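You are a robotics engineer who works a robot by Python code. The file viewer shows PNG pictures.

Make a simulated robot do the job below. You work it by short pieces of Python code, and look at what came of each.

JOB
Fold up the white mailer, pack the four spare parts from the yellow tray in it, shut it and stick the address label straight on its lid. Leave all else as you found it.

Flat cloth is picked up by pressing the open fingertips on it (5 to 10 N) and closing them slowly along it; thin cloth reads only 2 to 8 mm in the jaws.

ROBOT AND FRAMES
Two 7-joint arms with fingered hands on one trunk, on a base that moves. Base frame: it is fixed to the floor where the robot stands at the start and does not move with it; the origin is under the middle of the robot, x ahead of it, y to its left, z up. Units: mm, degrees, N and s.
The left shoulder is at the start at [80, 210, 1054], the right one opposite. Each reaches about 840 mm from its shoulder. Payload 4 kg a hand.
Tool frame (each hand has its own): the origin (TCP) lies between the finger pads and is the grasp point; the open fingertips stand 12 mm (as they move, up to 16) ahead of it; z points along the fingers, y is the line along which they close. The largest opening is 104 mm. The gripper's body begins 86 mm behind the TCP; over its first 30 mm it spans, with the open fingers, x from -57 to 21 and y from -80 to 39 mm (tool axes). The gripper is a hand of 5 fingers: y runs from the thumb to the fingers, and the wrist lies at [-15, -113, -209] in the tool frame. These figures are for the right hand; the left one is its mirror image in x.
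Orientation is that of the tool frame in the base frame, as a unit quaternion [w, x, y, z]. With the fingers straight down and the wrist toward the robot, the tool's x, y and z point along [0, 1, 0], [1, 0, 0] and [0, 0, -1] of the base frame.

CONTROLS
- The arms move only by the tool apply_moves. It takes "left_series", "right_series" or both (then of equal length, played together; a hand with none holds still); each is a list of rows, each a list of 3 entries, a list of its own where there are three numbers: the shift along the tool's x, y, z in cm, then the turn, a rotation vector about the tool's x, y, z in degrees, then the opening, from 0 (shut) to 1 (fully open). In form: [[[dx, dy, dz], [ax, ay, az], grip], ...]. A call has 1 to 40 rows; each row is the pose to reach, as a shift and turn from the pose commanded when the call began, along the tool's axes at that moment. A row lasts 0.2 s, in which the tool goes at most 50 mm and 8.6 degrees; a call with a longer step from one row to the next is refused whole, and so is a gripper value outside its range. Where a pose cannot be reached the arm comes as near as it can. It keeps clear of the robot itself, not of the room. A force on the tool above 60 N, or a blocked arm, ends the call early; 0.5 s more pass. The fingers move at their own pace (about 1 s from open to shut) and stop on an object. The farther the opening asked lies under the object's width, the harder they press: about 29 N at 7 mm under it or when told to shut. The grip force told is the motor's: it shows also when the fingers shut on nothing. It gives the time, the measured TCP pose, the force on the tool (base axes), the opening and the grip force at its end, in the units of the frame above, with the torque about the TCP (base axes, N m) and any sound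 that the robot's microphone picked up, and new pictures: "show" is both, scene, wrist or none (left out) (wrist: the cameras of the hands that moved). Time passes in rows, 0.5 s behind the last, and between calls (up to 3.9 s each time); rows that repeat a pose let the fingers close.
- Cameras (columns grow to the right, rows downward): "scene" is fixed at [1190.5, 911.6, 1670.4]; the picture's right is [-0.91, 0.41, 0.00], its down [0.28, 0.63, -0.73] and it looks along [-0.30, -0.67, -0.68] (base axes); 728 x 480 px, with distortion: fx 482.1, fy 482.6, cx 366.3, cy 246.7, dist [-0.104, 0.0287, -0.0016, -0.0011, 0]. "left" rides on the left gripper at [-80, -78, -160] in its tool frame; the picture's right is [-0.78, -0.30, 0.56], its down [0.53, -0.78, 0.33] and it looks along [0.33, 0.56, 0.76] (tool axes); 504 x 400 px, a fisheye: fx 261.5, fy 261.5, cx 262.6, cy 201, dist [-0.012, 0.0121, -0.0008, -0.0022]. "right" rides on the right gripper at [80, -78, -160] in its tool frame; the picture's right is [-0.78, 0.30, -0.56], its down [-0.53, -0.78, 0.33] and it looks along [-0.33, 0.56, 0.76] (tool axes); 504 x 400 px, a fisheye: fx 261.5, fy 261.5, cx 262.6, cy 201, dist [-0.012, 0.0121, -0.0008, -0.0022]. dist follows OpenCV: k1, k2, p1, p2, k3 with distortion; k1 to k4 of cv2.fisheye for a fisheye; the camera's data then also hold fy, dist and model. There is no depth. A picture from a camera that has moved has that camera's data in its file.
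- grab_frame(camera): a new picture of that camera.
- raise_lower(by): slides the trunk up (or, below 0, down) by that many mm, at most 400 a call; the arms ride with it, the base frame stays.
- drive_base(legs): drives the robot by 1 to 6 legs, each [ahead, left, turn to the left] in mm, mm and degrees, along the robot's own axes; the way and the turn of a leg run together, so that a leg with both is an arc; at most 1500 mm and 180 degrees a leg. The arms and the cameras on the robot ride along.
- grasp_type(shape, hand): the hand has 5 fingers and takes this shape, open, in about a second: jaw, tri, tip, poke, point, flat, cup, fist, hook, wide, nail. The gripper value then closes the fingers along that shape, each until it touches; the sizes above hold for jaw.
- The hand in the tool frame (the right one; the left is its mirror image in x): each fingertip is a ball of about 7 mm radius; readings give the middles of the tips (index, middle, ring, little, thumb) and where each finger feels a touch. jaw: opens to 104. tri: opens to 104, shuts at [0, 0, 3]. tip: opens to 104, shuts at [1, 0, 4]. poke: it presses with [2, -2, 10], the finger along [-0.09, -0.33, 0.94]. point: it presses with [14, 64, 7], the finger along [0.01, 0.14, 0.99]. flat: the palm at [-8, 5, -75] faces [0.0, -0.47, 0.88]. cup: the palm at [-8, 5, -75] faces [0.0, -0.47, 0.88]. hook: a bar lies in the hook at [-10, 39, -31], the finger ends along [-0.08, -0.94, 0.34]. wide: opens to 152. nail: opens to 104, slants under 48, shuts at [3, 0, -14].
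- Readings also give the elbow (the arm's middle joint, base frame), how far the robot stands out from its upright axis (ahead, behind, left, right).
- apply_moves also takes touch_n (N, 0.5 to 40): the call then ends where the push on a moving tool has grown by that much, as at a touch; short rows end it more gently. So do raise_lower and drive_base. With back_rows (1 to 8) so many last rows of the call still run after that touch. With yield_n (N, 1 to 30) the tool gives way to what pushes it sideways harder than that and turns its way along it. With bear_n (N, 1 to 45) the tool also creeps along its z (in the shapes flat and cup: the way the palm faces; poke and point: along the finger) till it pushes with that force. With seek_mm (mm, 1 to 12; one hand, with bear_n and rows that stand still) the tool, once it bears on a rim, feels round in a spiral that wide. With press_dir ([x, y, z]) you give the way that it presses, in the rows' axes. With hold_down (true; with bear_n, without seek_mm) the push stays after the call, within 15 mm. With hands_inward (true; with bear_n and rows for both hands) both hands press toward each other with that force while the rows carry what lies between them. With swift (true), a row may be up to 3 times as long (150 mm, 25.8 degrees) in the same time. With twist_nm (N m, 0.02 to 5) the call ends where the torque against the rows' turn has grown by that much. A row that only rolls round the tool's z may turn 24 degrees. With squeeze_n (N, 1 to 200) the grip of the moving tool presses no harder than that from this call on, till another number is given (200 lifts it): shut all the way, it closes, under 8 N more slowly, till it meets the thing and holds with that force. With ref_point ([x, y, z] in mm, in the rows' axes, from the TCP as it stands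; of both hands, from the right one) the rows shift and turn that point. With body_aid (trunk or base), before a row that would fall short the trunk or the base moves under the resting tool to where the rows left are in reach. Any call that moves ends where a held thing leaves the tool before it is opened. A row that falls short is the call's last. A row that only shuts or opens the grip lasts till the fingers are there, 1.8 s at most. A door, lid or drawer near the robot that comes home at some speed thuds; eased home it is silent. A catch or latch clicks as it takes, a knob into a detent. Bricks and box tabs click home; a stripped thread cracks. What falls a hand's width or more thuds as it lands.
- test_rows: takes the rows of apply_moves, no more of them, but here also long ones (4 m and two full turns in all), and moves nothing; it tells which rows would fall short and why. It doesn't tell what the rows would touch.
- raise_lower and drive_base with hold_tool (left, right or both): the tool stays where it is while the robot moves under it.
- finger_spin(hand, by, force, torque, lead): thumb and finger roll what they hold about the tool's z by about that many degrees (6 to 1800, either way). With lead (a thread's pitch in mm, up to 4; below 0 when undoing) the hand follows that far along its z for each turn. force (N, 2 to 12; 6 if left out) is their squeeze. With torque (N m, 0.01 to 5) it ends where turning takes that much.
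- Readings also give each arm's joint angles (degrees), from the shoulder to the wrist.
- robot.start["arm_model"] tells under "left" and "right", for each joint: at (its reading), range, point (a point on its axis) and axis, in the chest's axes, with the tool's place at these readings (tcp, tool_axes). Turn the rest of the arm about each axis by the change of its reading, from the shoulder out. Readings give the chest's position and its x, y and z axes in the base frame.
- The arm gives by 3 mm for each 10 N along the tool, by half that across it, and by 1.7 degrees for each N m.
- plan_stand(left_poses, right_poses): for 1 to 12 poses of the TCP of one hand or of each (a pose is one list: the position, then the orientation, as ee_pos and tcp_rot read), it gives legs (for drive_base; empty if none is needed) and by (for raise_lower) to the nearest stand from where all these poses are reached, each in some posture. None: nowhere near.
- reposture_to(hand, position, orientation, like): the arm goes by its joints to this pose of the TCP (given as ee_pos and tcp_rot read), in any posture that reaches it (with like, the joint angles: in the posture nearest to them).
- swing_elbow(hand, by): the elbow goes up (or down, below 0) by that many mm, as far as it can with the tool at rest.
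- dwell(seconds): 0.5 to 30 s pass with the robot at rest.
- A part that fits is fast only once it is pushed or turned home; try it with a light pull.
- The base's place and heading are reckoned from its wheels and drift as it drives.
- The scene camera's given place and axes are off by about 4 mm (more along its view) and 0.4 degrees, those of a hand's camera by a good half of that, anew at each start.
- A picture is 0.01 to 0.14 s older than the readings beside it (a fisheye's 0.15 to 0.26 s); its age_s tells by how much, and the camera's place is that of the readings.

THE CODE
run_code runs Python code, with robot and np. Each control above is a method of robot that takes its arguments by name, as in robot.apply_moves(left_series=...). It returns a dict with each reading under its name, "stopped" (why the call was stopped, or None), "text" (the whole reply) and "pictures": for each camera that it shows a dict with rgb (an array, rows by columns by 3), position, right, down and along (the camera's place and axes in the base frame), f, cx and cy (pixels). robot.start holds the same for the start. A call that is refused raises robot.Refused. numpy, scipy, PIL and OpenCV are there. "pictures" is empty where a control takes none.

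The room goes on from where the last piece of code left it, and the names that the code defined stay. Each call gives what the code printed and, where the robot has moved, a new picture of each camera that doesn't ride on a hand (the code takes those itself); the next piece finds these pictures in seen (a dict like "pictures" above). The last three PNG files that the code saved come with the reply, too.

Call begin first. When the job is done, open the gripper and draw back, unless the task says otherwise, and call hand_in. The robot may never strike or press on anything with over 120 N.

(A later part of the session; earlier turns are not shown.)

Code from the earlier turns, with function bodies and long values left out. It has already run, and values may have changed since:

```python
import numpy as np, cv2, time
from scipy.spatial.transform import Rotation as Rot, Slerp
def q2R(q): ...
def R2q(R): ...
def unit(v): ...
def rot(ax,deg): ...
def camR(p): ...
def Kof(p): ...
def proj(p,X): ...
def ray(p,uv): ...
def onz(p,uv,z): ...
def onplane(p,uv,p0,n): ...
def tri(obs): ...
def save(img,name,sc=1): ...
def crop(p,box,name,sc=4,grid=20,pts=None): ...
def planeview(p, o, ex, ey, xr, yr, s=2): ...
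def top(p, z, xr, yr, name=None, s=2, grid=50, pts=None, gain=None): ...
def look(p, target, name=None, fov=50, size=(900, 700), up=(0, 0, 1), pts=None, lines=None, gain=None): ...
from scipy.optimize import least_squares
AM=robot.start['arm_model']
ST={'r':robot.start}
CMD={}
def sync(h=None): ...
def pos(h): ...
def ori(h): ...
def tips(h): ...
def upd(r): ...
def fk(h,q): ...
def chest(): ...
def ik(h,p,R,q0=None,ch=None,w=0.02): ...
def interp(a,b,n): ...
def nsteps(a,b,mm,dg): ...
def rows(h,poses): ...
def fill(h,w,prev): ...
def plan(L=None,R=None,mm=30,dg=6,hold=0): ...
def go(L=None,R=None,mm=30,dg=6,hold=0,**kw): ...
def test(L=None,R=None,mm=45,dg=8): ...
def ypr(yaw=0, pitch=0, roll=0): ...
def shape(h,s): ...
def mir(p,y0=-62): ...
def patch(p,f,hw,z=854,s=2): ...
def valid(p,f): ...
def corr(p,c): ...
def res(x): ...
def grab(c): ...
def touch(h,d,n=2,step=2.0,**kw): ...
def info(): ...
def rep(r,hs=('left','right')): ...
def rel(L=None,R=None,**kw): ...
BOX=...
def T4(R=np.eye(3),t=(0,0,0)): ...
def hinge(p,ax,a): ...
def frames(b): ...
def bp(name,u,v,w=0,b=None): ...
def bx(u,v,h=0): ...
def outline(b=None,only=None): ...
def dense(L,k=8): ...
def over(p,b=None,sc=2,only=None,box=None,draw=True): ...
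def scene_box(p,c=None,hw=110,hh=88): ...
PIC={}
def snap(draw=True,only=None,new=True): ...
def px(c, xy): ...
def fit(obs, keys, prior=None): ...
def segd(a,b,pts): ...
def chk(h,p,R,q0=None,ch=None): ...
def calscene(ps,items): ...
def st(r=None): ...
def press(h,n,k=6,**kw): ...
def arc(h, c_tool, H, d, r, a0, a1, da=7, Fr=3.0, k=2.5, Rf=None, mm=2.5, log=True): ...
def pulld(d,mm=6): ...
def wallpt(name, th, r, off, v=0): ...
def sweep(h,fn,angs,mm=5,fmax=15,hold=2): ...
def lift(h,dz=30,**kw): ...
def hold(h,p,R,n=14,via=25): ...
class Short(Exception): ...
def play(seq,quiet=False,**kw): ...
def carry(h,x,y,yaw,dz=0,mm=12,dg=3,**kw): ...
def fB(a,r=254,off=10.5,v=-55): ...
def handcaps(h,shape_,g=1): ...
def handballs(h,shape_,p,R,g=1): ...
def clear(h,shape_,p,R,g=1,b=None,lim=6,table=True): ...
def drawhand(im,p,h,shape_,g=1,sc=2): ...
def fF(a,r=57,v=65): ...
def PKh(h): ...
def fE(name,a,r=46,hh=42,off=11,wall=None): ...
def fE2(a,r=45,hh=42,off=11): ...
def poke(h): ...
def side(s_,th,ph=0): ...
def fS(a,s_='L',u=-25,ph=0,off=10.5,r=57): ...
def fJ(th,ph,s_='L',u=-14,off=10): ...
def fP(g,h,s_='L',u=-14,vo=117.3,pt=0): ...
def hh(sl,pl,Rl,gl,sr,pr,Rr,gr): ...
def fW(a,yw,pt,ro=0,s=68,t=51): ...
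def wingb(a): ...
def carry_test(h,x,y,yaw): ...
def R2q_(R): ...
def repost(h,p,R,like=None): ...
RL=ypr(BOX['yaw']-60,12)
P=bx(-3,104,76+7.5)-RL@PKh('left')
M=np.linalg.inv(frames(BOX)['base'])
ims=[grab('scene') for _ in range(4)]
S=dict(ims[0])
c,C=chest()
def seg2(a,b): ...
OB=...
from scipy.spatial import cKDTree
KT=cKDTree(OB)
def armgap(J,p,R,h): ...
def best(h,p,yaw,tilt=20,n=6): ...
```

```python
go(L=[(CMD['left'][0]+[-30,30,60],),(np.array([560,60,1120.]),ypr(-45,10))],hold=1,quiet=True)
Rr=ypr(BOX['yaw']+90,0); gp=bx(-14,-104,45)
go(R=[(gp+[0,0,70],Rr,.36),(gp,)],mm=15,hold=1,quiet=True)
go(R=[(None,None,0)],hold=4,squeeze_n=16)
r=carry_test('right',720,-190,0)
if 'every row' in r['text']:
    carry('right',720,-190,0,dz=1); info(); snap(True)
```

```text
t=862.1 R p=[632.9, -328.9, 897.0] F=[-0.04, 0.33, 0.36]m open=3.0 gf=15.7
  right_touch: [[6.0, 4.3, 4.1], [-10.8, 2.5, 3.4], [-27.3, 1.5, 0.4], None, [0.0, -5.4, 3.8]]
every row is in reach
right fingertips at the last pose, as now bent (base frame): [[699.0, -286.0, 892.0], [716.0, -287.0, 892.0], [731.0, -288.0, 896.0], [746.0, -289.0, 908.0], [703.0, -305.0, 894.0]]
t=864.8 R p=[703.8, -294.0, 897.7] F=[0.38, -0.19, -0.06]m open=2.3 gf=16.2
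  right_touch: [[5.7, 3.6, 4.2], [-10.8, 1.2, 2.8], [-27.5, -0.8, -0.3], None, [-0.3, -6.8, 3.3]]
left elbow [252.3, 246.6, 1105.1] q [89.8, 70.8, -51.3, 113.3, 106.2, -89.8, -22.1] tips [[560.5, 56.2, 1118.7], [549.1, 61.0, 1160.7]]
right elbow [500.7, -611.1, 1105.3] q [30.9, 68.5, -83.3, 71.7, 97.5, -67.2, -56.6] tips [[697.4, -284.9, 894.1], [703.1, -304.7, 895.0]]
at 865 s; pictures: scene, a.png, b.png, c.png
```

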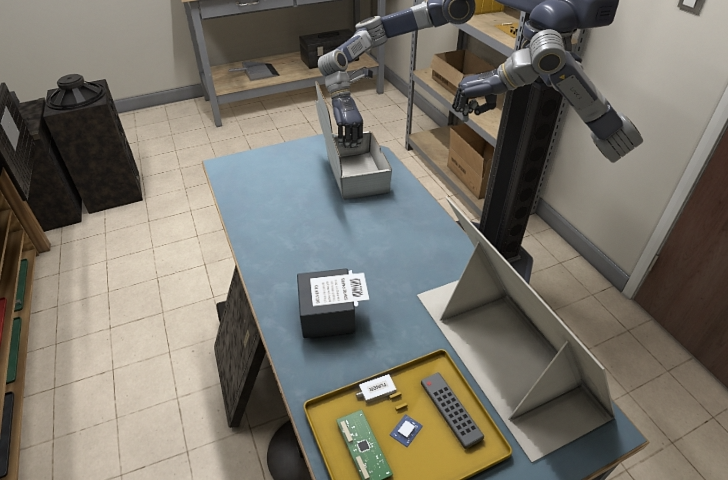

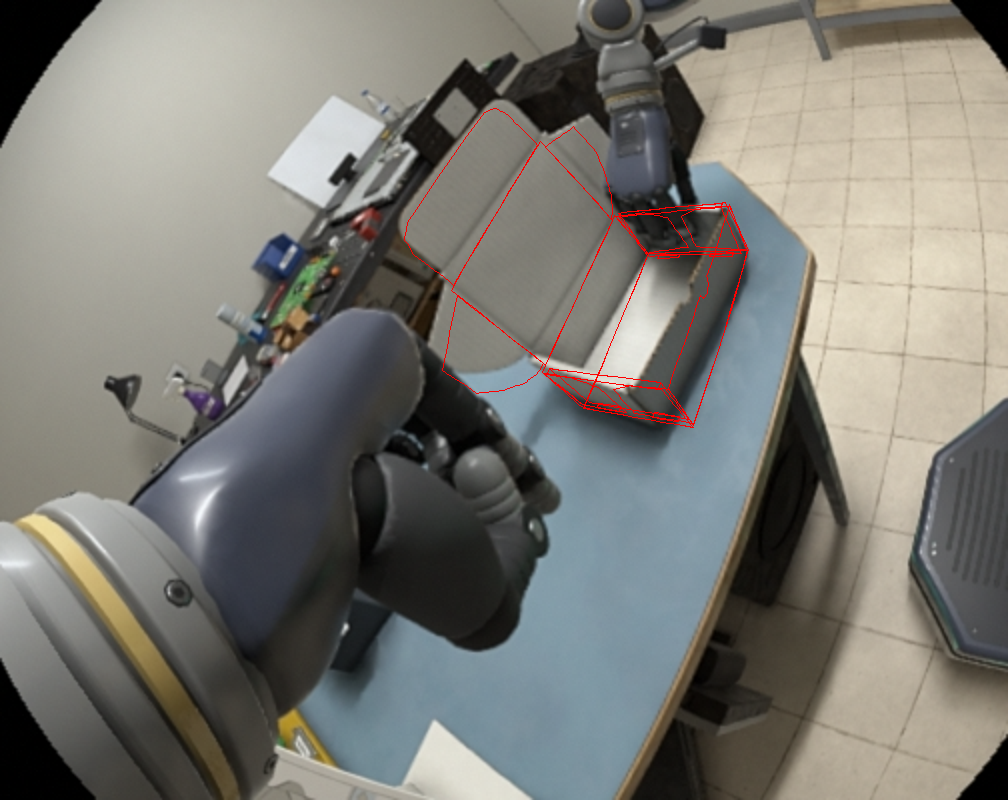

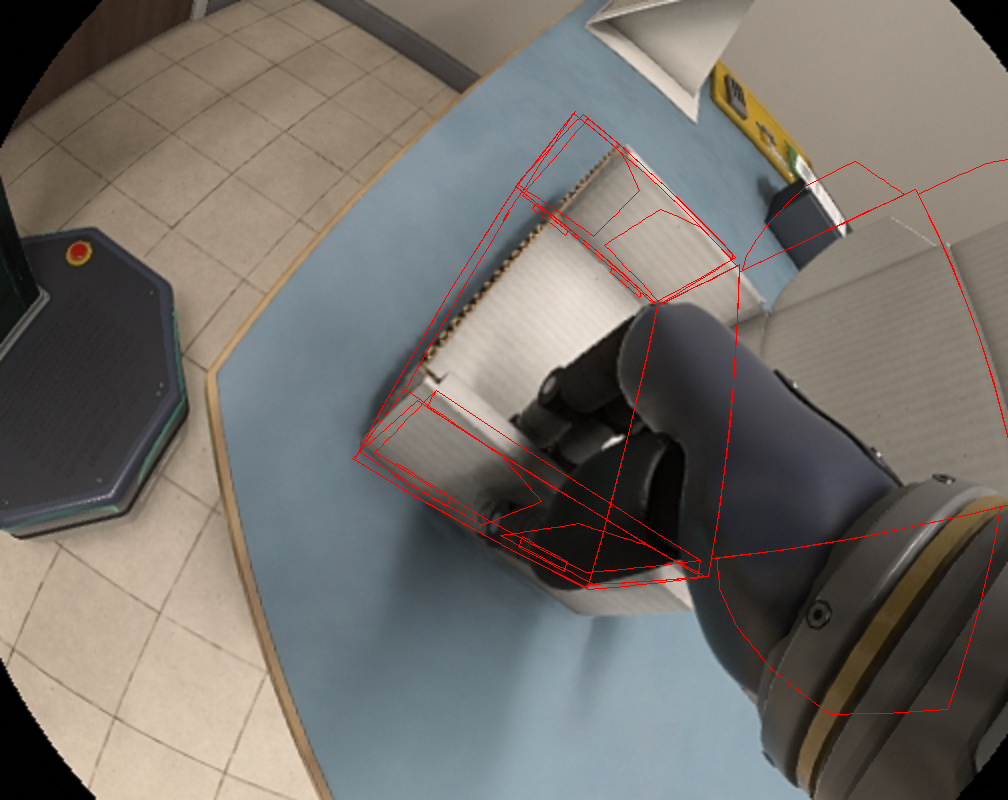

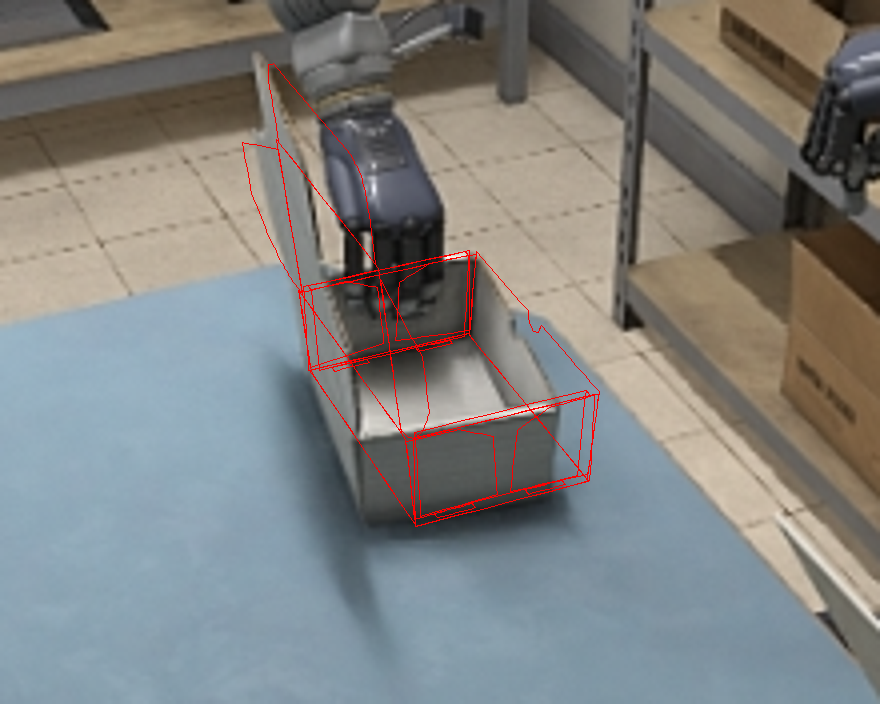

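```python
go(R=[(None,None,0)],hold=3,squeeze_n=24,quiet=True)
Rn=ypr(96,0); go(R=[(CMD['right'][0]+[0,0,1],Rn)],dg=2,hold=1)
def drive(*legs,**kw):
    r=upd(robot.drive_base(legs=[[float(x) for x in l] for l in legs],**kw)); sync(); print(r['robot x, y, heading'],r['stands out'],r['stopped'],r.get('heard')); return r
drive([80,140,0])
BOX.update(x=805,y=-50,yaw=0); info(); snap(True)
```

```text
t=867.2 R p=[703.7, -293.6, 898.2] F=[-0.5, -0.3, 0.6] open=2.2 gf=23.7
  right_touch: [[8.5, 3.3, 3.7], [-10.6, 1.0, 3.7], [-26.8, -0.1, 0.5], [-41.5, -2.5, -12.9], [0.0, -6.7, 3.5]]
[270.3, -105.2, -0.3] [593.0, 270.0, 553.0, 435.0] None None
left elbow [334.3, 383.4, 1110.1] q [89.8, 70.8, -51.3, 113.2, 106.2, -89.8, -22.1] tips [[641.6, 194.2, 1118.3], [630.3, 199.0, 1160.4]]
right elbow [583.5, -465.0, 1106.8] q [28.8, 68.7, -81.8, 68.1, 99.9, -71.1, -63.8] tips [[780.8, -148.6, 894.2], [786.0, -166.7, 895.5]]
at 869 s; pictures: scene, a.png, b.png, c.png
```

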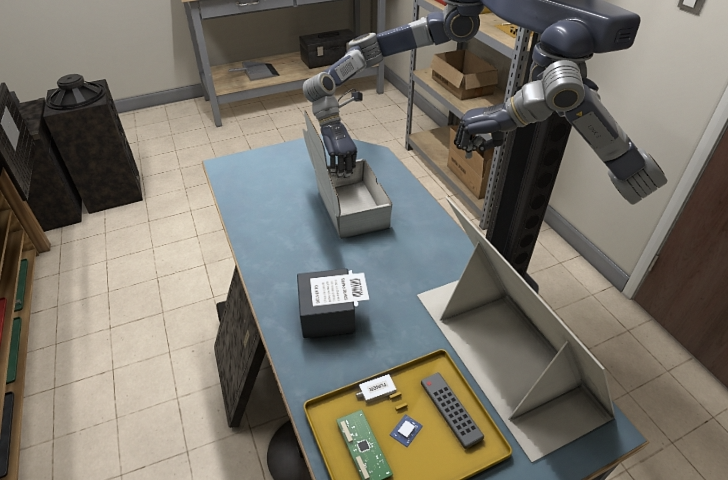

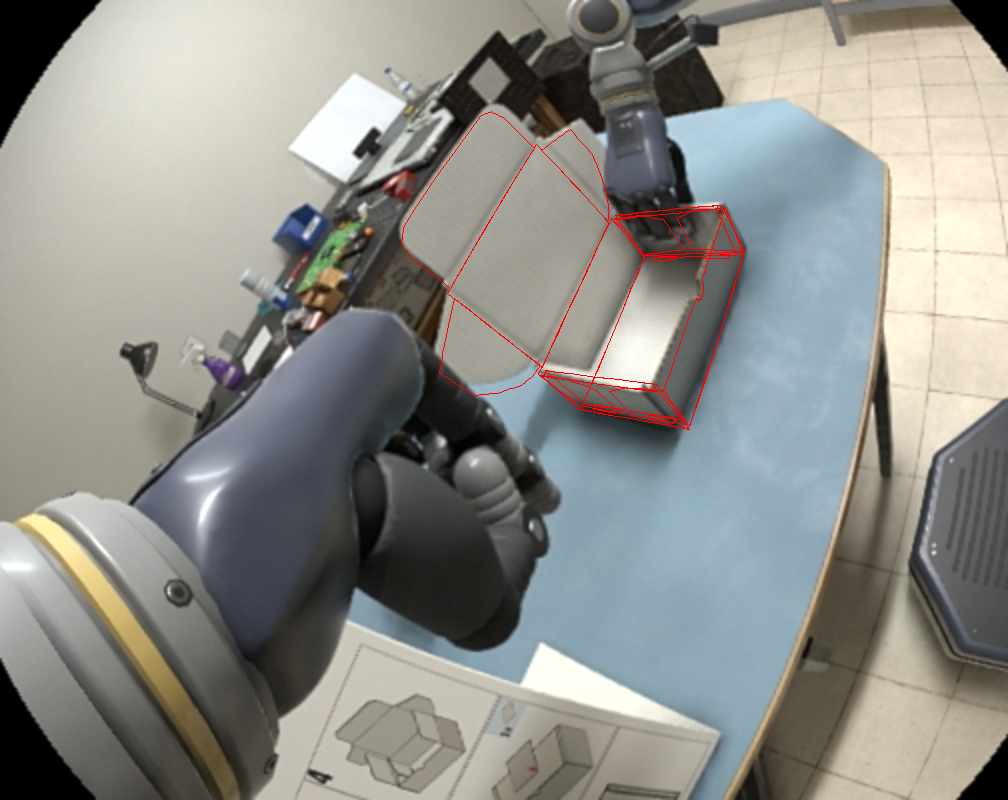

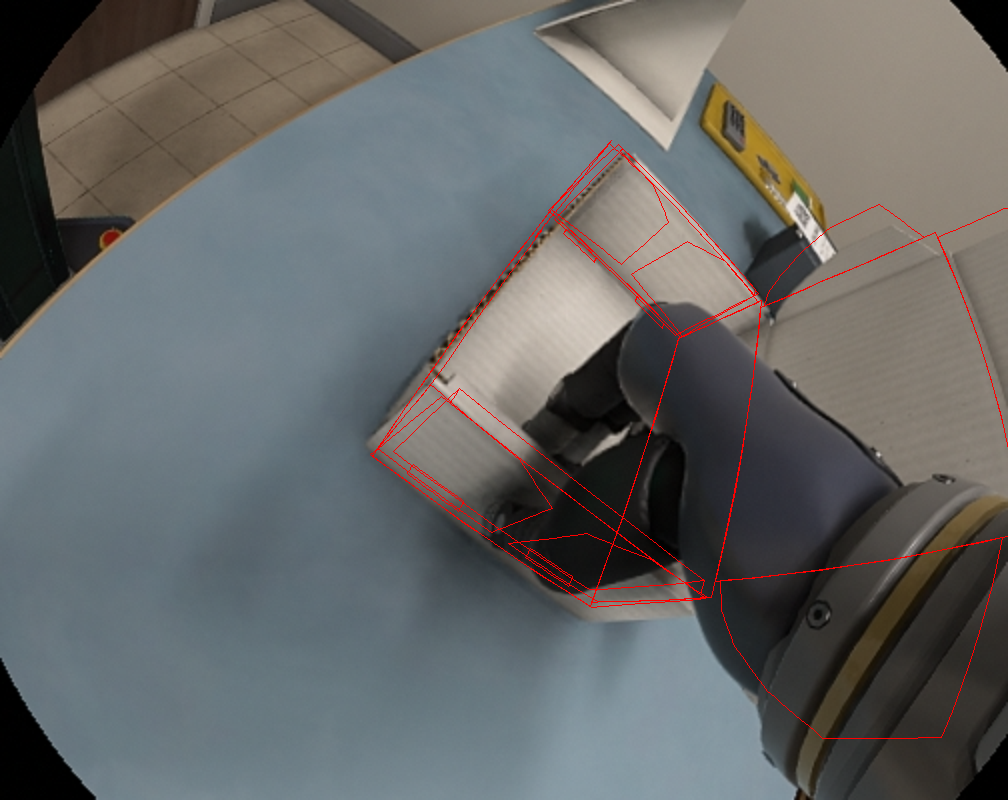

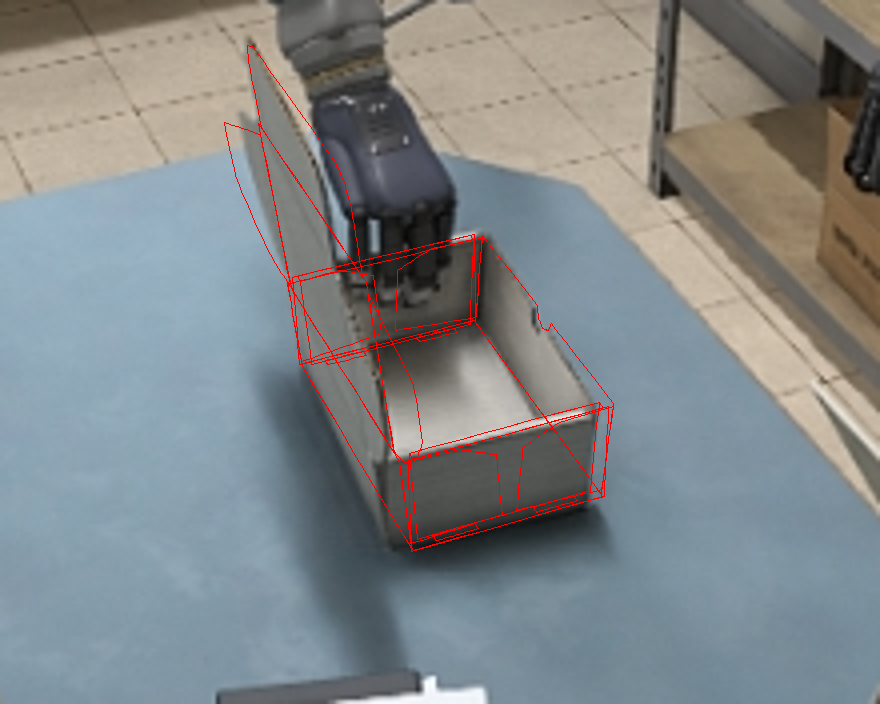

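```python
go(R=[(None,None,.36)],hold=3,quiet=True)
lift('right',80)
go(R=[(np.array([700,-200,1040.]),ypr(60,10),1)],hold=2,quiet=True)
BOX.update(x=809,y=-48,yaw=-3.5,WR=3); info(); snap(True)
```

```text
left elbow [335.2, 385.6, 1108.0] q [89.7, 70.8, -51.5, 113.2, 106.0, -89.7, -22.2] tips [[642.0, 193.7, 1118.3], [630.7, 198.4, 1160.4]]
right elbow [476.4, -572.3, 1133.3] q [60.0, 74.1, -77.2, 114.8, 87.9, -61.2, -9.4] tips [[725.5, -147.0, 1047.9], [672.1, -251.2, 1029.1]]
at 875 s; pictures: scene, a.png, b.png, c.png
```

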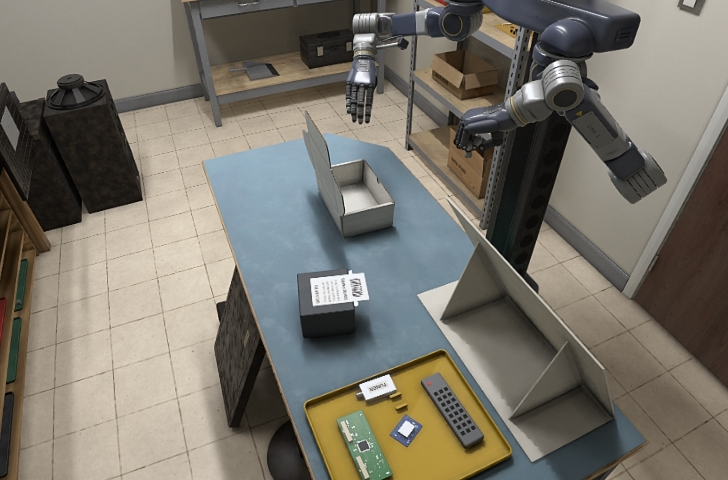

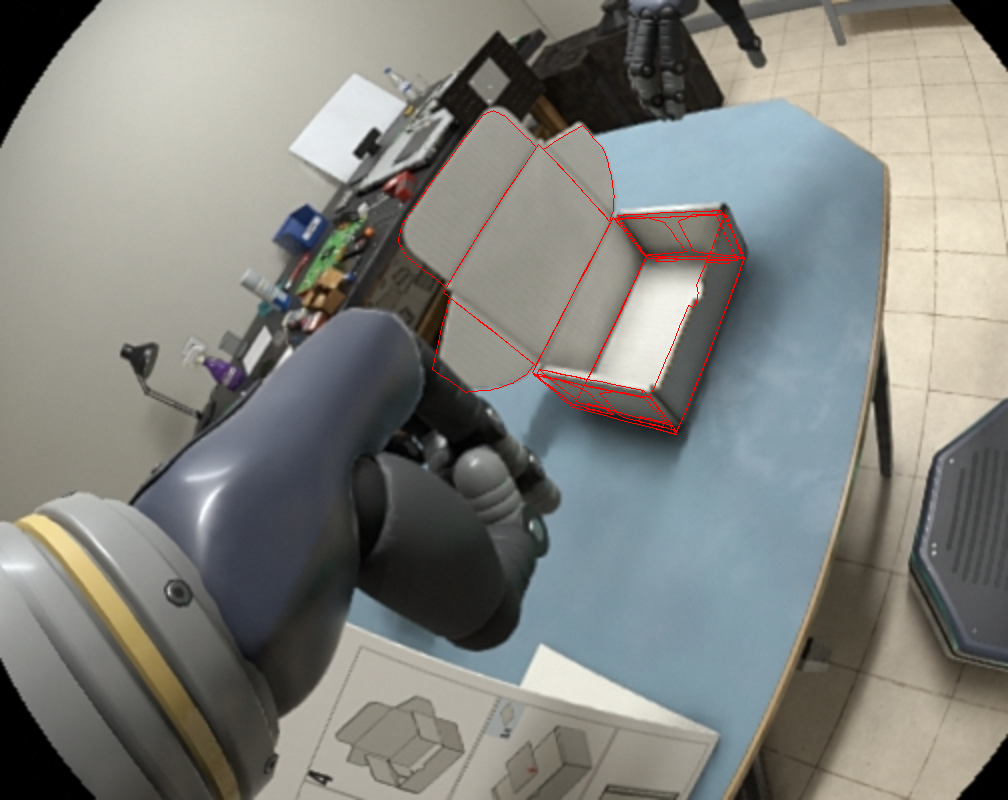

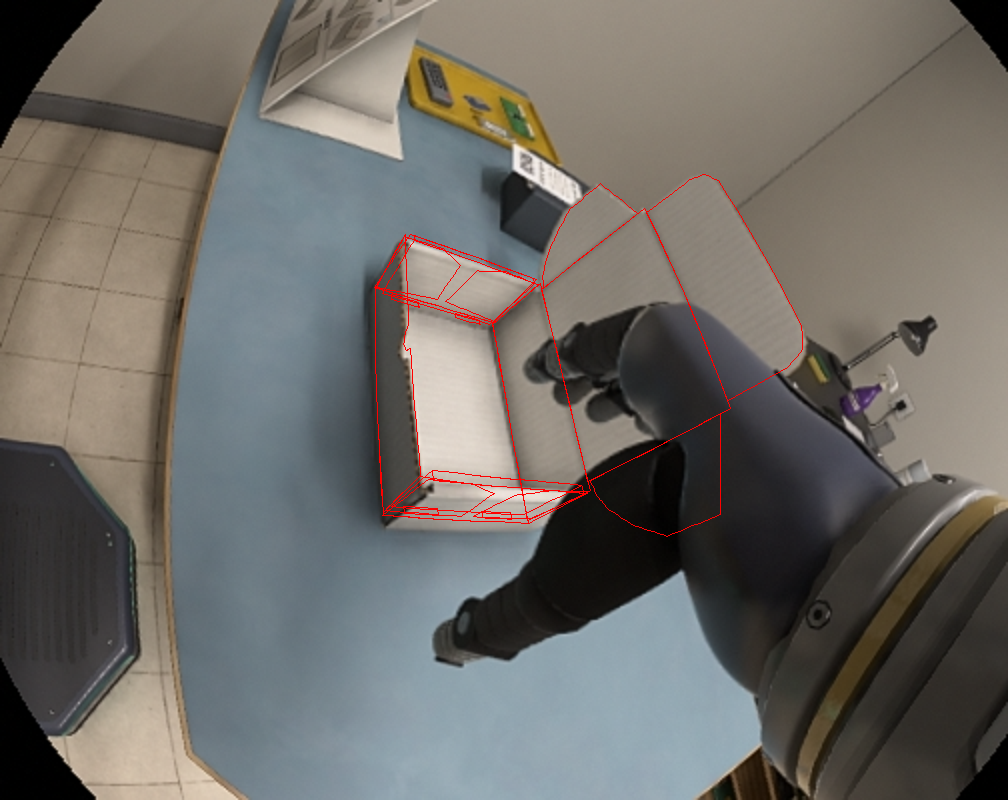

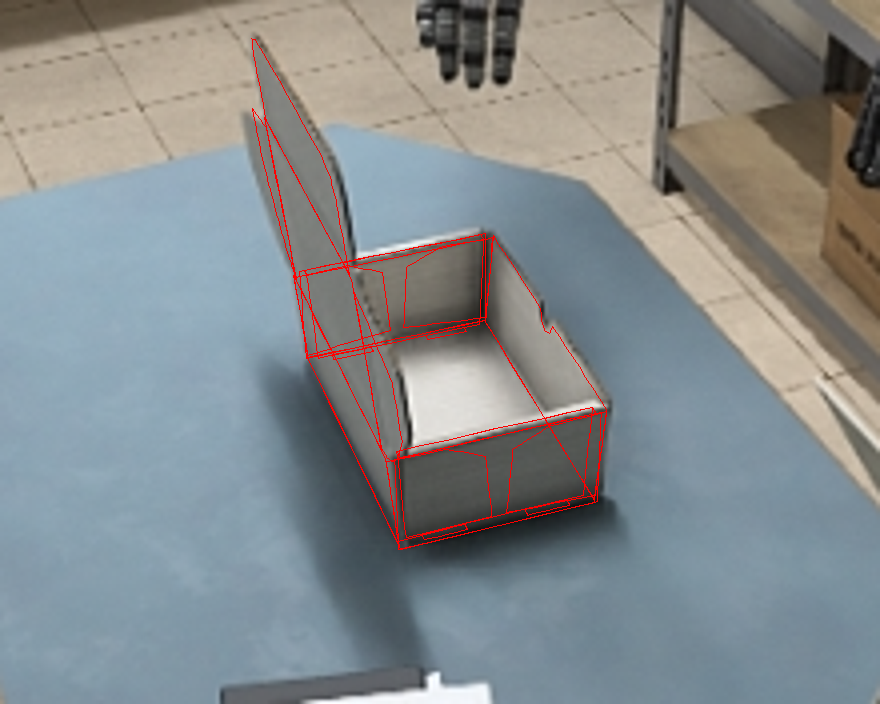

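```python
over(PIC['left'],sc=7,box=(255,90,395,230),draw=False).save('a.png')
over(PIC['right'],sc=6,box=(175,105,325,280),draw=False).save('b.png')
over(PIC['scene'],sc=11,box=(310,150,405,245),draw=False).save('c.png')
```

```text
at 875 s; pictures: a.png, b.png, c.png
```

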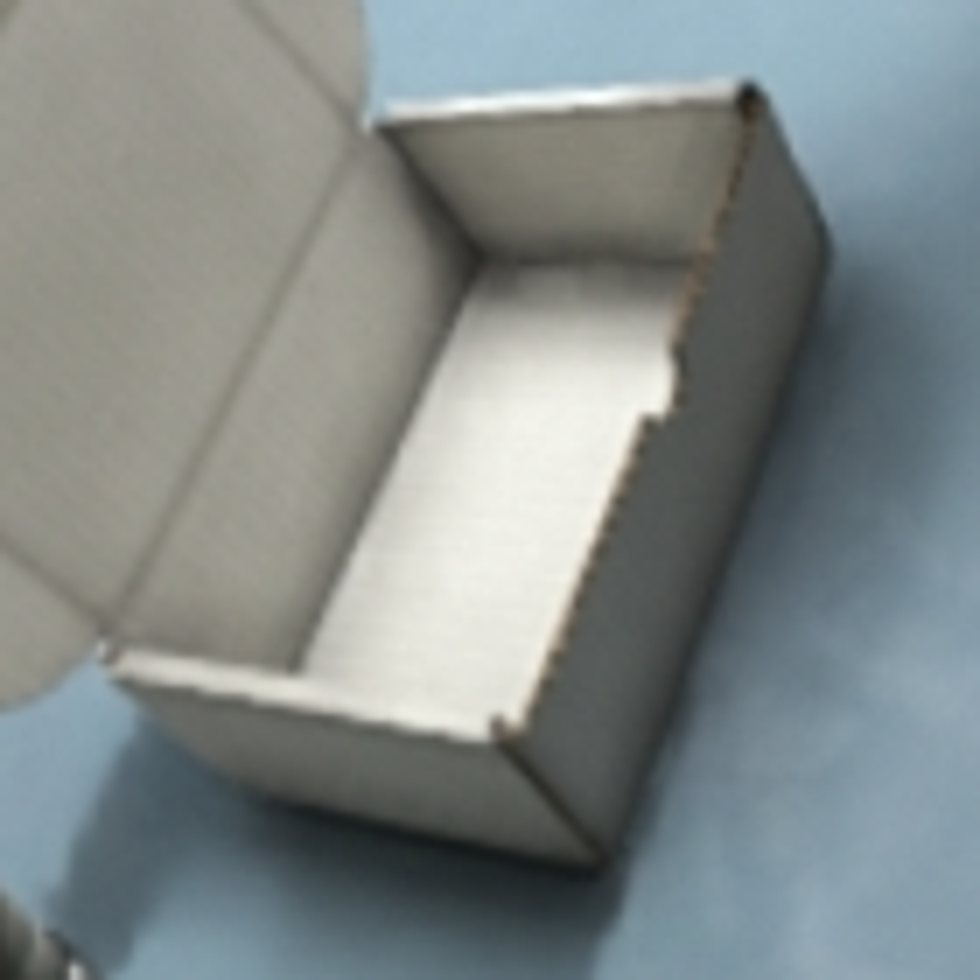

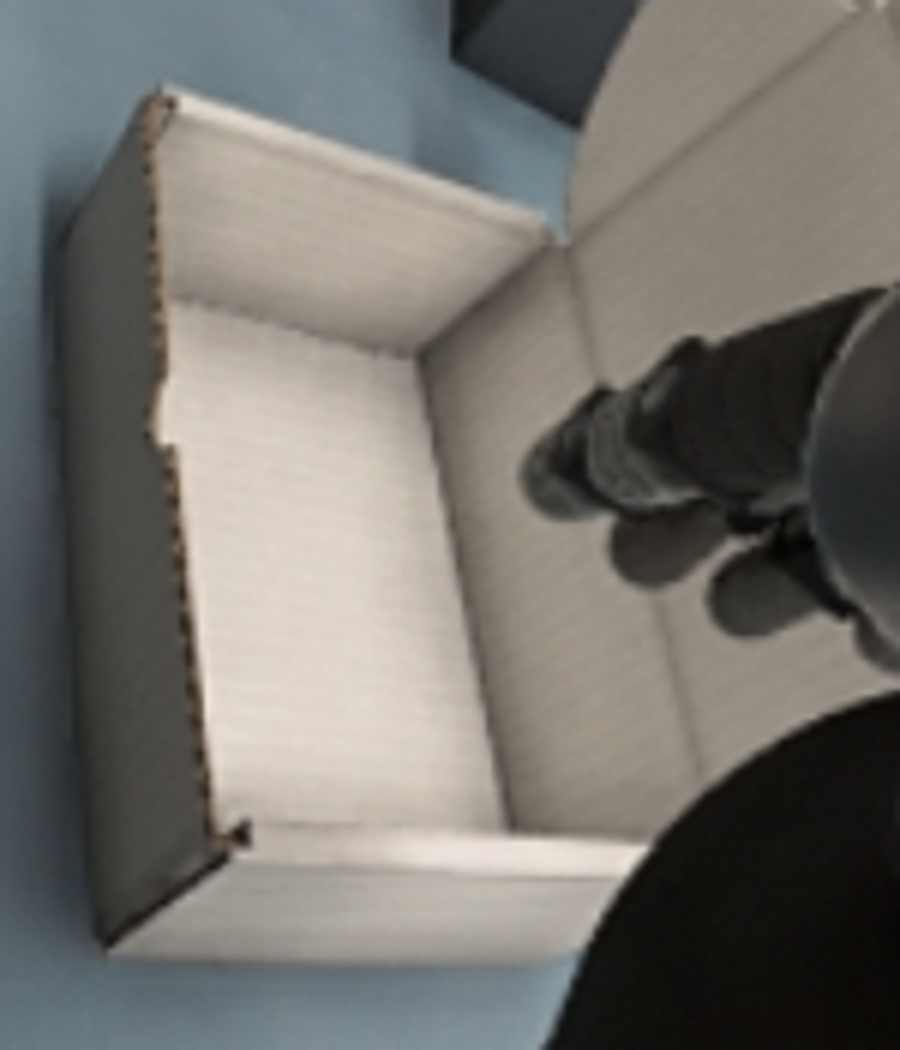

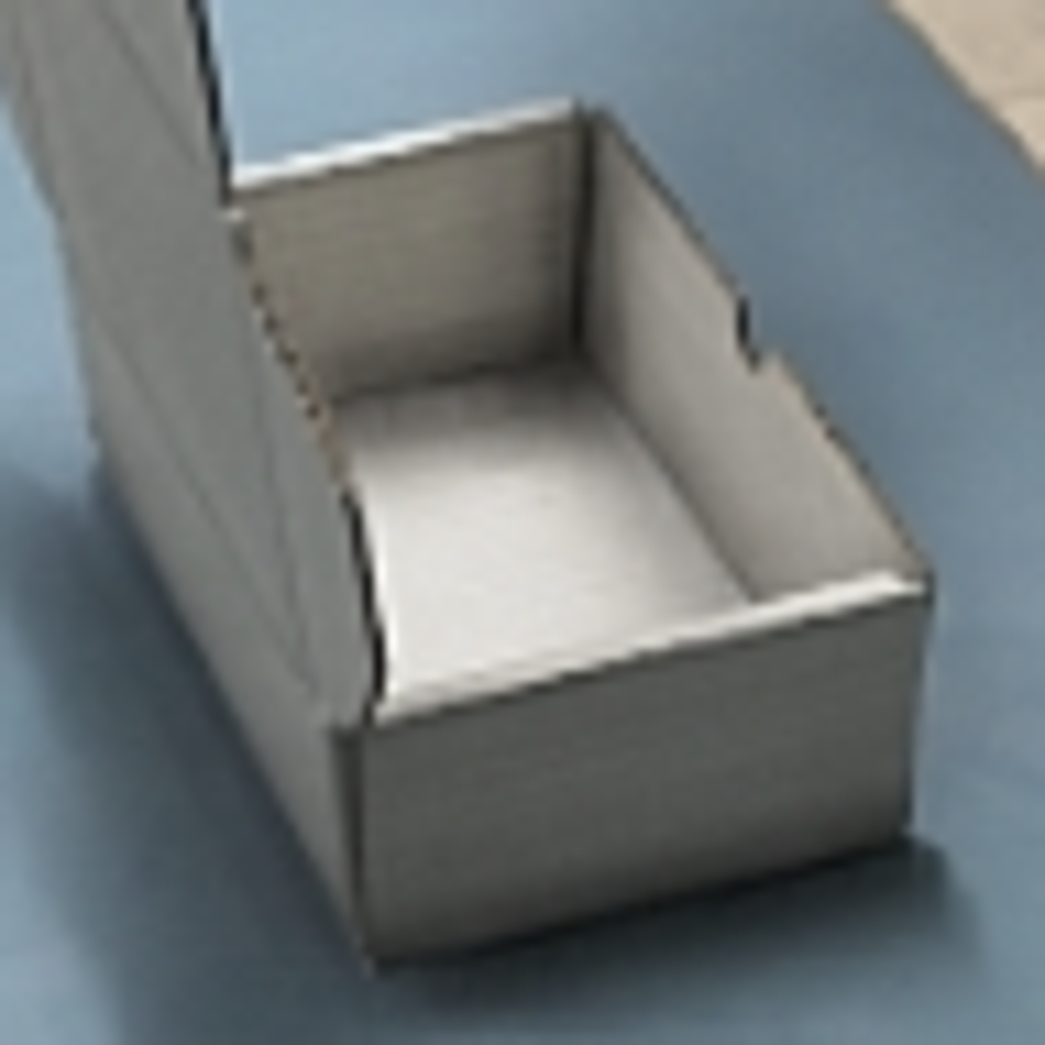

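```python
def pz(c,xy,sc,o): return PIC[c],np.array(xy)/sc-.5+np.array(o)
A=lambda xy:pz('left',xy,7,(255,90)); B_=lambda xy:pz('right',xy,6,(175,105))
fit([('base',-68,109,A((603,865))),('base',-68,-109,A((832,250))),('base',65.5,-100,A((485,258))),('F',-139.5,-106,A((757,88))),('F',-139.5,106,A((513,738))),
     ('base',-68,-109,B_((103,952))),('base',-68,109,B_((62,240))),('base',65.5,100,B_((418,355))),('F',-139.5,106,B_((155,92))),('F',-139.5,-106,B_((215,845)))],['x','y','yaw','F'])
BOX.update(WR=-4)
def sol(h,p,R,hd,x=275,q0=(66,77,139,45,-84,-27,-65),zmax=1335,ymax=520,fix=None,n=1,show=True):
    rg=np.array(AM[h]['range']); C=rot([0,0,1],hd); out=[]; rs=np.random.RandomState(1); p=np.array(p,float)
    def f(v,ret=False):
        c=np.array([x,v[7],v[8]]); a,B,J=fk(h,v[:7]); a=C@a+c; B=C@B; J=J@C.T+c; g=armgap(J,a,B,h)
        e=np.degrees(Rot.from_matrix(B@R.T).as_rotvec())
        if ret: return np.linalg.norm(a-p),np.linalg.norm(e),g.min(),J[3].round(),J[5].round()
        return np.r_[(a-p)*3,e*6,np.maximum(0,100-g)*.1,max(0,38-v[3])*1,max(0,22-abs(v[5]))*.5,np.maximum(0,np.abs(v[:7]-rg.mean(1))-(rg[:,1]-rg[:,0])/2+22)*.4]
    for k in range(n):
        q=np.array(q0,float)
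        if k: q[4:]=rs.uniform([-140,-80,-150],[140,80,150])
        s=least_squares(f,np.r_[np.clip(q,rg[:,0]+5,rg[:,1]-5),min(450,ymax-1),min(1320,zmax-1)],bounds=(np.r_[rg[:,0]+4,-200,1100],np.r_[rg[:,1]-4,ymax,zmax]),max_nfev=80,x_scale=np.r_[[1]*7,5,5]); out.append((s.cost,s.x,f(s.x,True)))
    out.sort(key=lambda t:t[0]); seen_=[]
    for c_,v,o in out:
        if any(np.abs(v-u).max()<15 for u in seen_) or len(seen_)>1: continue
        seen_.append(v)
        if show: print(' ',hd,v.round(),'cost %.0f'%c_,'err %.0f %.0f gap %.0f'%o[:3],o[3:])
    return out[0][1]
for name,p,R in [('remote0',(874,577,862),ypr(0,-22)),('remote180',(874,577,862),ypr(180,0)),('pcb',(1046,576,861),ypr(0,0)),('mod118',(965,578,845),ypr(118)),('mod-62',(965,578,845),ypr(-62)),('tun90',(977,481,862),ypr(90)),('tun-90',(977,481,862),ypr(-90)),('tun0',(977,481,862),ypr(0))]:
    print(name); sol('left',p,R,-75,n=5)
```

```text
{'x': 806.8, 'y': -55.0, 'yaw': -2.4, 'F': 85.6} res [1.  0.1 1.8 0.9 0.7 0.8 1.1 1.7 0.5 1. ]
remote0
  -75 [  76.   83.  136.   71.  -79.  -42.  -86.  420. 1335.] cost 109 err 0 0 gap 43 (array([ 797.,  389., 1314.]), array([ 849.,  592., 1099.]))
  -75 [  76.   83.  136.   71.  101.   42.   94.  420. 1335.] cost 109 err 0 0 gap 43 (array([ 797.,  389., 1314.]), array([ 849.,  592., 1099.]))
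remote180
  -75 [  67.   75.  132.   38.   48.   87.  -21.  516. 1323.] cost 10 err 0 0 gap 81 (array([ 786.,  440., 1258.]), array([ 987.,  562., 1071.]))
  -75 [  71.   77.  132.   38. -135.  -87.  155.  479. 1309.] cost 13 err 0 0 gap 81 (array([ 791.,  425., 1253.]), array([ 987.,  562., 1071.]))
pcb
  -75 [  72.   75.  132.   49.  -56.  -32.  -87.  469. 1335.] cost 16 err 0 0 gap 75 (array([ 790.,  421., 1273.]), array([ 933.,  591., 1070.]))
  -75 [  72.   75.  133.   49.  124.   32.   93.  469. 1335.] cost 16 err 0 0 gap 75 (array([ 790.,  421., 1273.]), array([ 933.,  591., 1070.]))
mod118
  -75 [  65.   79.  139.   37.   13.   66.  -61.  461. 1282.] cost 37 err 0 0 gap 73 (array([ 789.,  377., 1242.]), array([1004.,  471., 1055.]))
  -75 [  62.   76.  131.   36. -157.  -68.  118.  478. 1288.] cost 66 err 0 0 gap 62 (array([ 781.,  375., 1231.]), array([1004.,  471., 1055.]))
mod-62
  -75 [  79.   78.  136.   49.  -77.  -68. -131.  520. 1306.] cost 35 err 0 0 gap 66 (array([ 794.,  508., 1259.]), array([ 925.,  685., 1054.]))
  -75 [  79.   78.  136.   49.  103.   68.   49.  520. 1306.] cost 35 err 0 0 gap 66 (array([ 794.,  508., 1259.]), array([ 925.,  685., 1054.]))
tun90
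  -75 [  77.   86.  125.   49.   28.   40. -110.  192. 1232.] cost 29 err 0 0 gap 51 (array([ 798.,  167., 1223.]), array([ 962.,  368., 1072.]))
  -75 [  78.   88.  118.   49. -142.  -43.   61.  166. 1191.] cost 30 err 0 0 gap 51 (array([ 798.,  146., 1191.]), array([ 962.,  368., 1072.]))
tun-90
  -75 [  71.   77.  133.   38.   94.   77.   47.  520. 1305.] cost 12 err 0 0 gap 82 (array([ 791.,  463., 1253.]), array([ 992.,  594., 1071.]))
  -75 [  71.   77.  133.   38.  -86.  -77. -133.  520. 1305.] cost 12 err 0 0 gap 82 (array([ 791.,  463., 1253.]), array([ 992.,  594., 1071.]))
tun0
  -75 [  75.   82.  137.   67.  -47.  -41. -108.  336. 1319.] cost 94 err 0 0 gap 48 (array([ 797.,  303., 1292.]), array([ 865.,  496., 1072.]))
  -75 [  75.   82.  137.   67.  133.   41.   72.  337. 1319.] cost 94 err 0 0 gap 48 (array([ 797.,  303., 1293.]), array([ 865.,  496., 1072.]))
at 875 s; pictures: none, as the robot has not moved
```

```python
for xy in [(10,112),(110,128),(220,148)]: print('skirting',onz(*px('right',xy),0))
upd(robot.raise_lower(by=150.)); sync()
go(R=[(np.array([620,-330,1180.]),ypr(40,15))],L=[(np.array([560,330,1230.]),ypr(20,0))],hold=2)
info(); PIC['left']=grab('left'); PIC['right']=grab('right')
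over(PIC['left'],draw=False).save('a.png'); over(PIC['right'],draw=False).save('b.png')
top(PIC['right'],0,(-700,1100),(-300,1400),'c.png',s=.55,grid=100)
```

```text
skirting [-291.4 1378.2    0. ]
skirting [ 134.2 1377.2    0. ]
skirting [ 564.1 1398.     0. ]
t=882.6 L p=[560.3, 330.1, 1230.7] F=[-0.66, 0.33, 0.31]m open=0.1 gf=0.0
R p=[620.3, -330.4, 1180.1] F=[-0.43, -0.01, -0.02]m open=96.0 gf=0.1
left elbow [263.0, 347.9, 1205.1] q [106.7, 60.4, -45.6, 126.6, 70.8, -106.7, 16.9] tips [[562.2, 329.0, 1228.2], [559.7, 323.4, 1271.6]]
right elbow [253.7, -567.2, 1235.0] q [106.3, 64.4, -82.1, 132.9, 91.4, -62.9, -19.0] tips [[660.7, -289.0, 1192.3], [576.5, -367.5, 1164.1]]
at 883 s; pictures: scene, a.png, b.png, c.png
```

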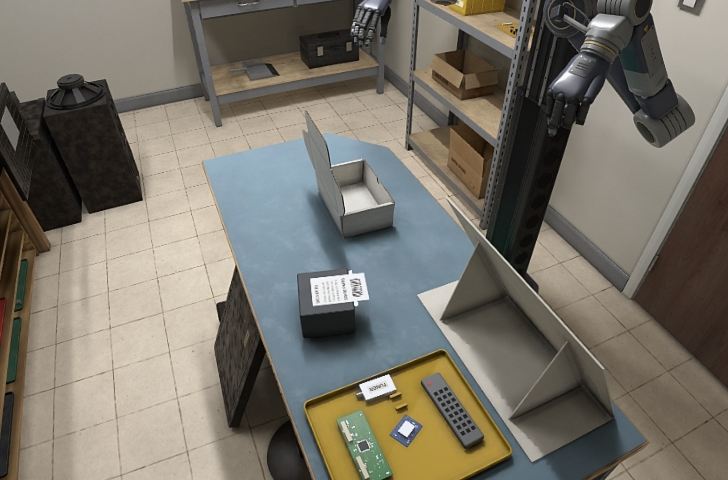

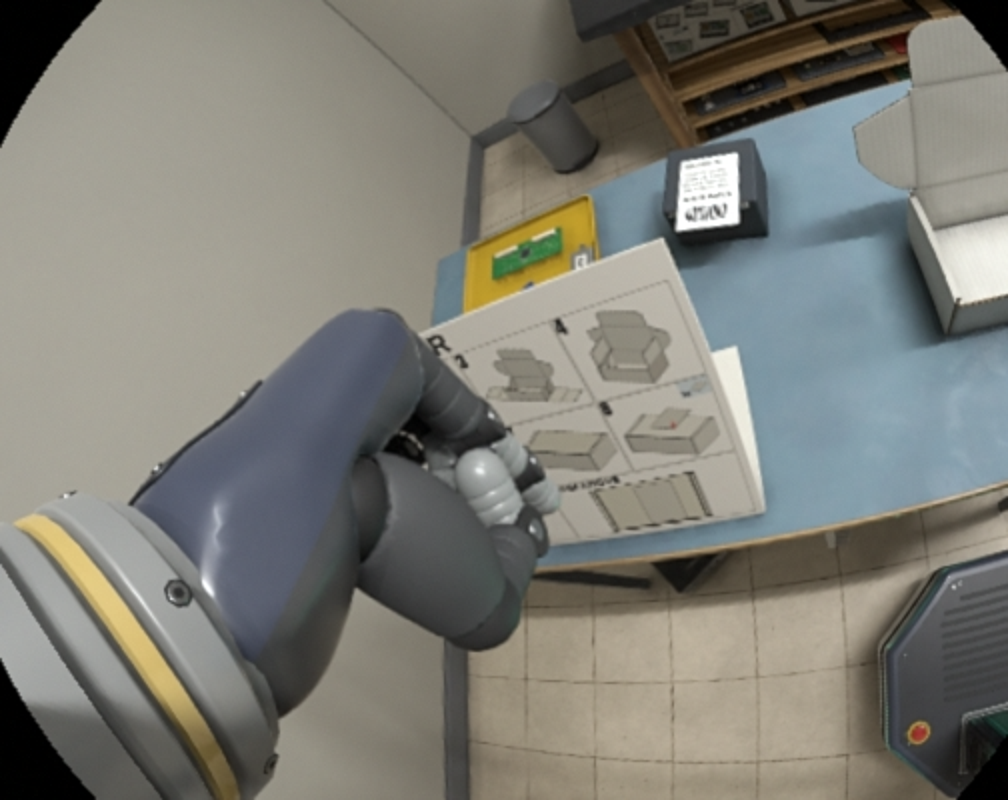

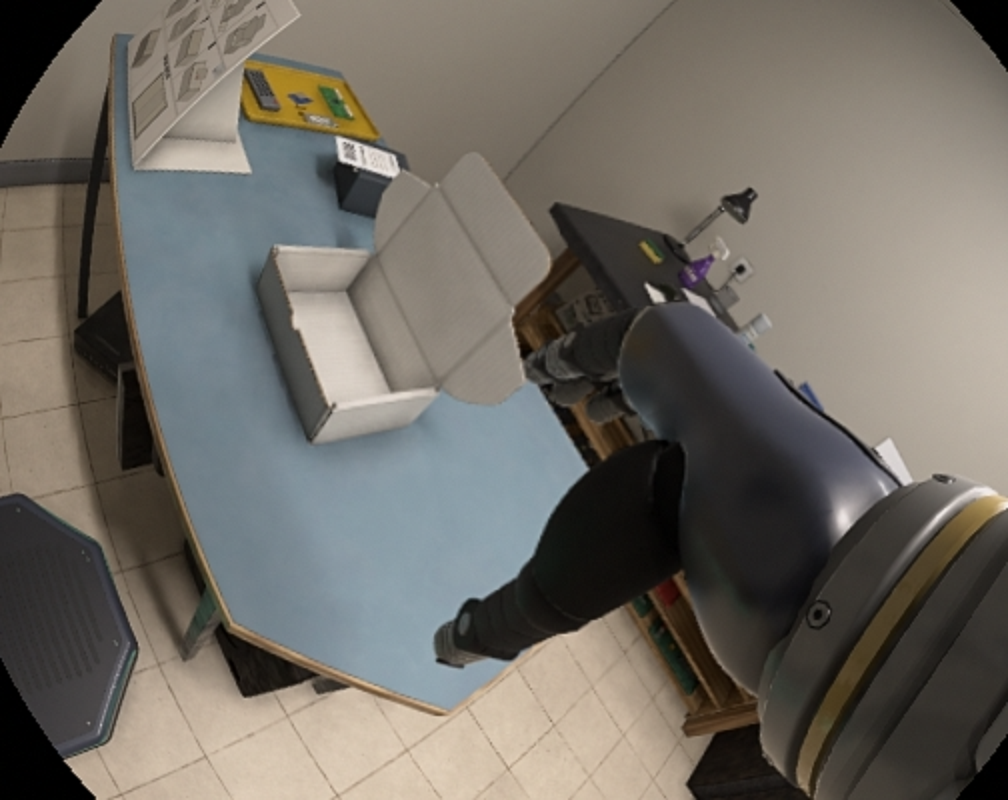

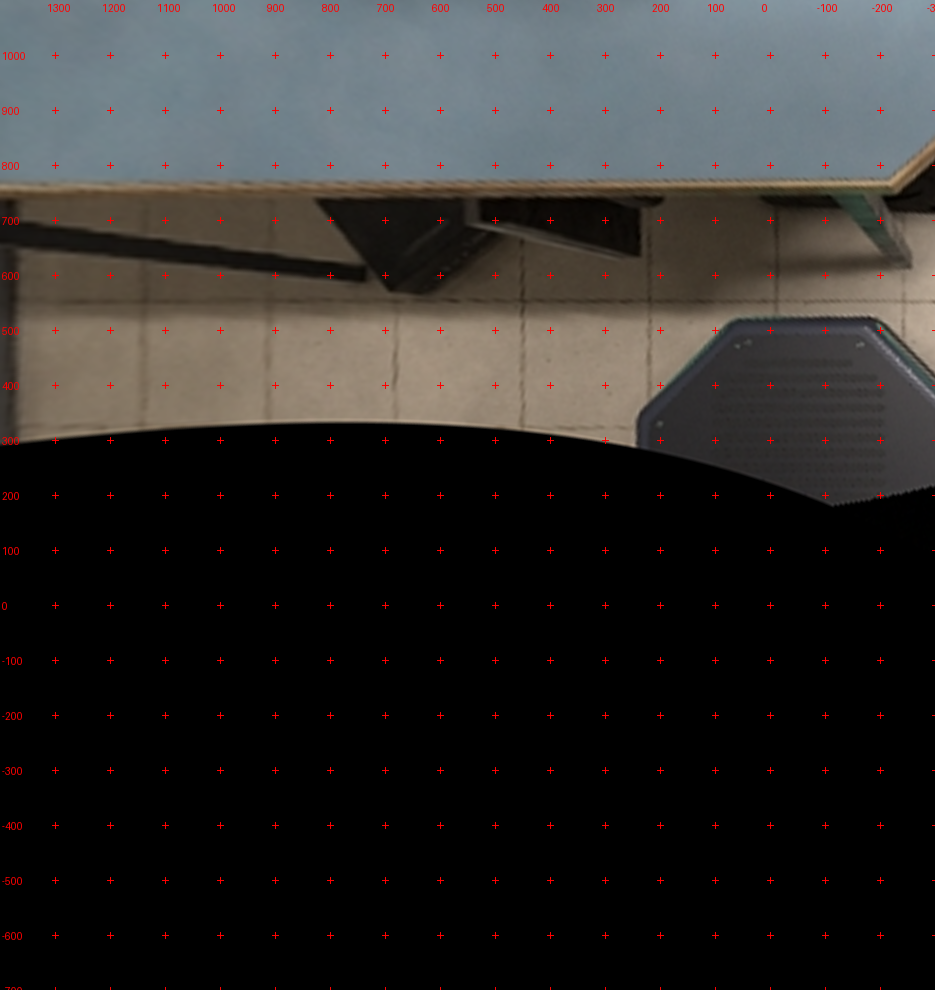

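```python
upd(robot.raise_lower(by=float(ST['r']['trunk travel left (down, up)'][1]-8))); sync()
c,C=chest(); print(c)
qt=[4,18,5,135,25,-105,-10]; a,B,J=fk('right',qt); print(a.round(),J[3].round())
repost('right',C@a+c,C@B,like=qt)
go(L=[(None,None,1)],hold=2,quiet=True); shape('left','jaw')
drive([-50,150,0],[0,0,-75]); info()
```

```text
[ 270.9 -103.3 1454.5]
[ 410. -155. -186.] [ 152. -214. -291.]
t=888.1 R p=[681.1, -259.1, 1267.6] F=[-0.3, -1.1, 0.3] open=96.0 gf=0.0
left elbow [262.7, 345.2, 1297.1] q [106.8, 59.9, -45.6, 126.7, 70.5, -106.8, 16.5] tips [[561.0, 329.5, 1318.8], [558.6, 323.8, 1362.2]]
right elbow [395.7, -586.0, 1339.0] q [76.9, 66.8, -86.0, 135.6, 48.6, -64.3, 39.4] tips [[733.6, -234.9, 1280.2], [626.8, -277.8, 1251.6]]
[214.0, 46.7, -74.8] [485.0, 270.0, 513.0, 557.0] None None
left elbow [649.6, 168.5, 1295.6] q [106.7, 59.9, -45.6, 126.7, 70.4, -106.8, 16.5] tips [[739.9, -169.5, 1317.9], [680.1, -74.0, 1319.7]]
right elbow [-214.8, -197.5, 1337.9] q [76.8, 66.8, -86.0, 135.6, 48.5, -64.4, 39.5] tips [[212.9, -436.3, 1281.9], [144.1, -344.0, 1253.6]]
at 894 s; pictures: scene
```

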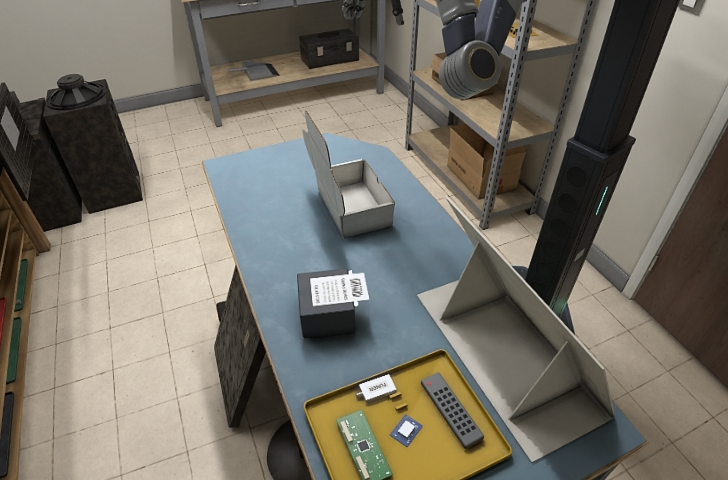

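```python
def CH(x,y,z,hd=-75): return np.array([x,y,z],float),rot([0,0,1],hd)
def ikq(h,p,R,q,ch,show=True,tag=''):
    q,e1,e2,J=ik(h,p,R,q,ch); g=armgap(J,np.array(p,float),R,h)
    if show: print(tag,np.round(p),'q',q.round(),'err %.1f %.1f'%(e1,e2),'elbow',J[3].round(),'gap %.0f'%g.min())
    return q
def gapnow(h='left'):
    c,C=chest(); J=fk(h,ST['r'][h+'_joint angles'])[2]@C.T+c; g=armgap(J,pos(h),ori(h),h); print(h,'TCP',pos(h),'q',np.round(ST['r'][h+'_joint angles']),'elbow',J[3].round(),'gap %.0f'%g.min(),'chest',c.round()); return g.min()
q=[67,75,132,38,48,87,-21]; Rr=ypr(180,0)
for dz in (0,50,100,150,200): q=ikq('left',np.array([874,577,862+dz]),Rr,q,CH(272,516,1323))
c,C=chest(); a,B,J=fk('left',q); print((C@a+c).round(),c)
qhi=q
repost('left',C@a+c,C@B,like=q); gapnow()
```

```text
[874 577 862] q [ 68.  75. 132.  36.  48.  88. -20.] err 0.0 0.0 elbow [ 783.  443. 1257.] gap 79
 [874 577 912] q [ 64.  82. 131.  46.  47.  89. -24.] err 0.0 0.0 elbow [ 785.  425. 1297.] gap 112
 [874 577 962] q [ 62.  89. 129.  53.  45.  92. -27.] err 0.0 0.0 elbow [ 783.  412. 1332.] gap 142
 [ 874  577 1012] q [ 60.  96. 127.  57.  43.  95. -29.] err 0.0 0.0 elbow [ 777.  403. 1366.] gap 148
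 [ 874  577 1062] q [ 58. 102. 125.  60.  41.  99. -31.] err 0.0 0.0 elbow [ 769.  397. 1396.] gap 164
[ 822.  104. 1195.] [ 220.5   43.2 1456. ]
Traceback (most recent call last):
  File "code121", line 12, in <module>
    repost('left',C@a+c,C@B,like=q); gapnow()
    ~~~~~~^^^^^^^^^^^^^^^^^^^^^^^^^
  File "code97", line 10, in repost
    r=upd(robot.reposture_to(hand=h,position=[float(x) for x in p],orientation=R2q_(R),**kw)); sync(); rep(r,[h]); info(); return r
          ~~~~~~~~~~~~~~~~~~^^^^^^^^^^^^^^^^^^^^^^^^^^^^^^^^^^^^^^^^^^^^^^^^^^^^^^^^^^^^^^^^
Refused: it found no way there; nothing moved
at 896 s; pictures: scene
```

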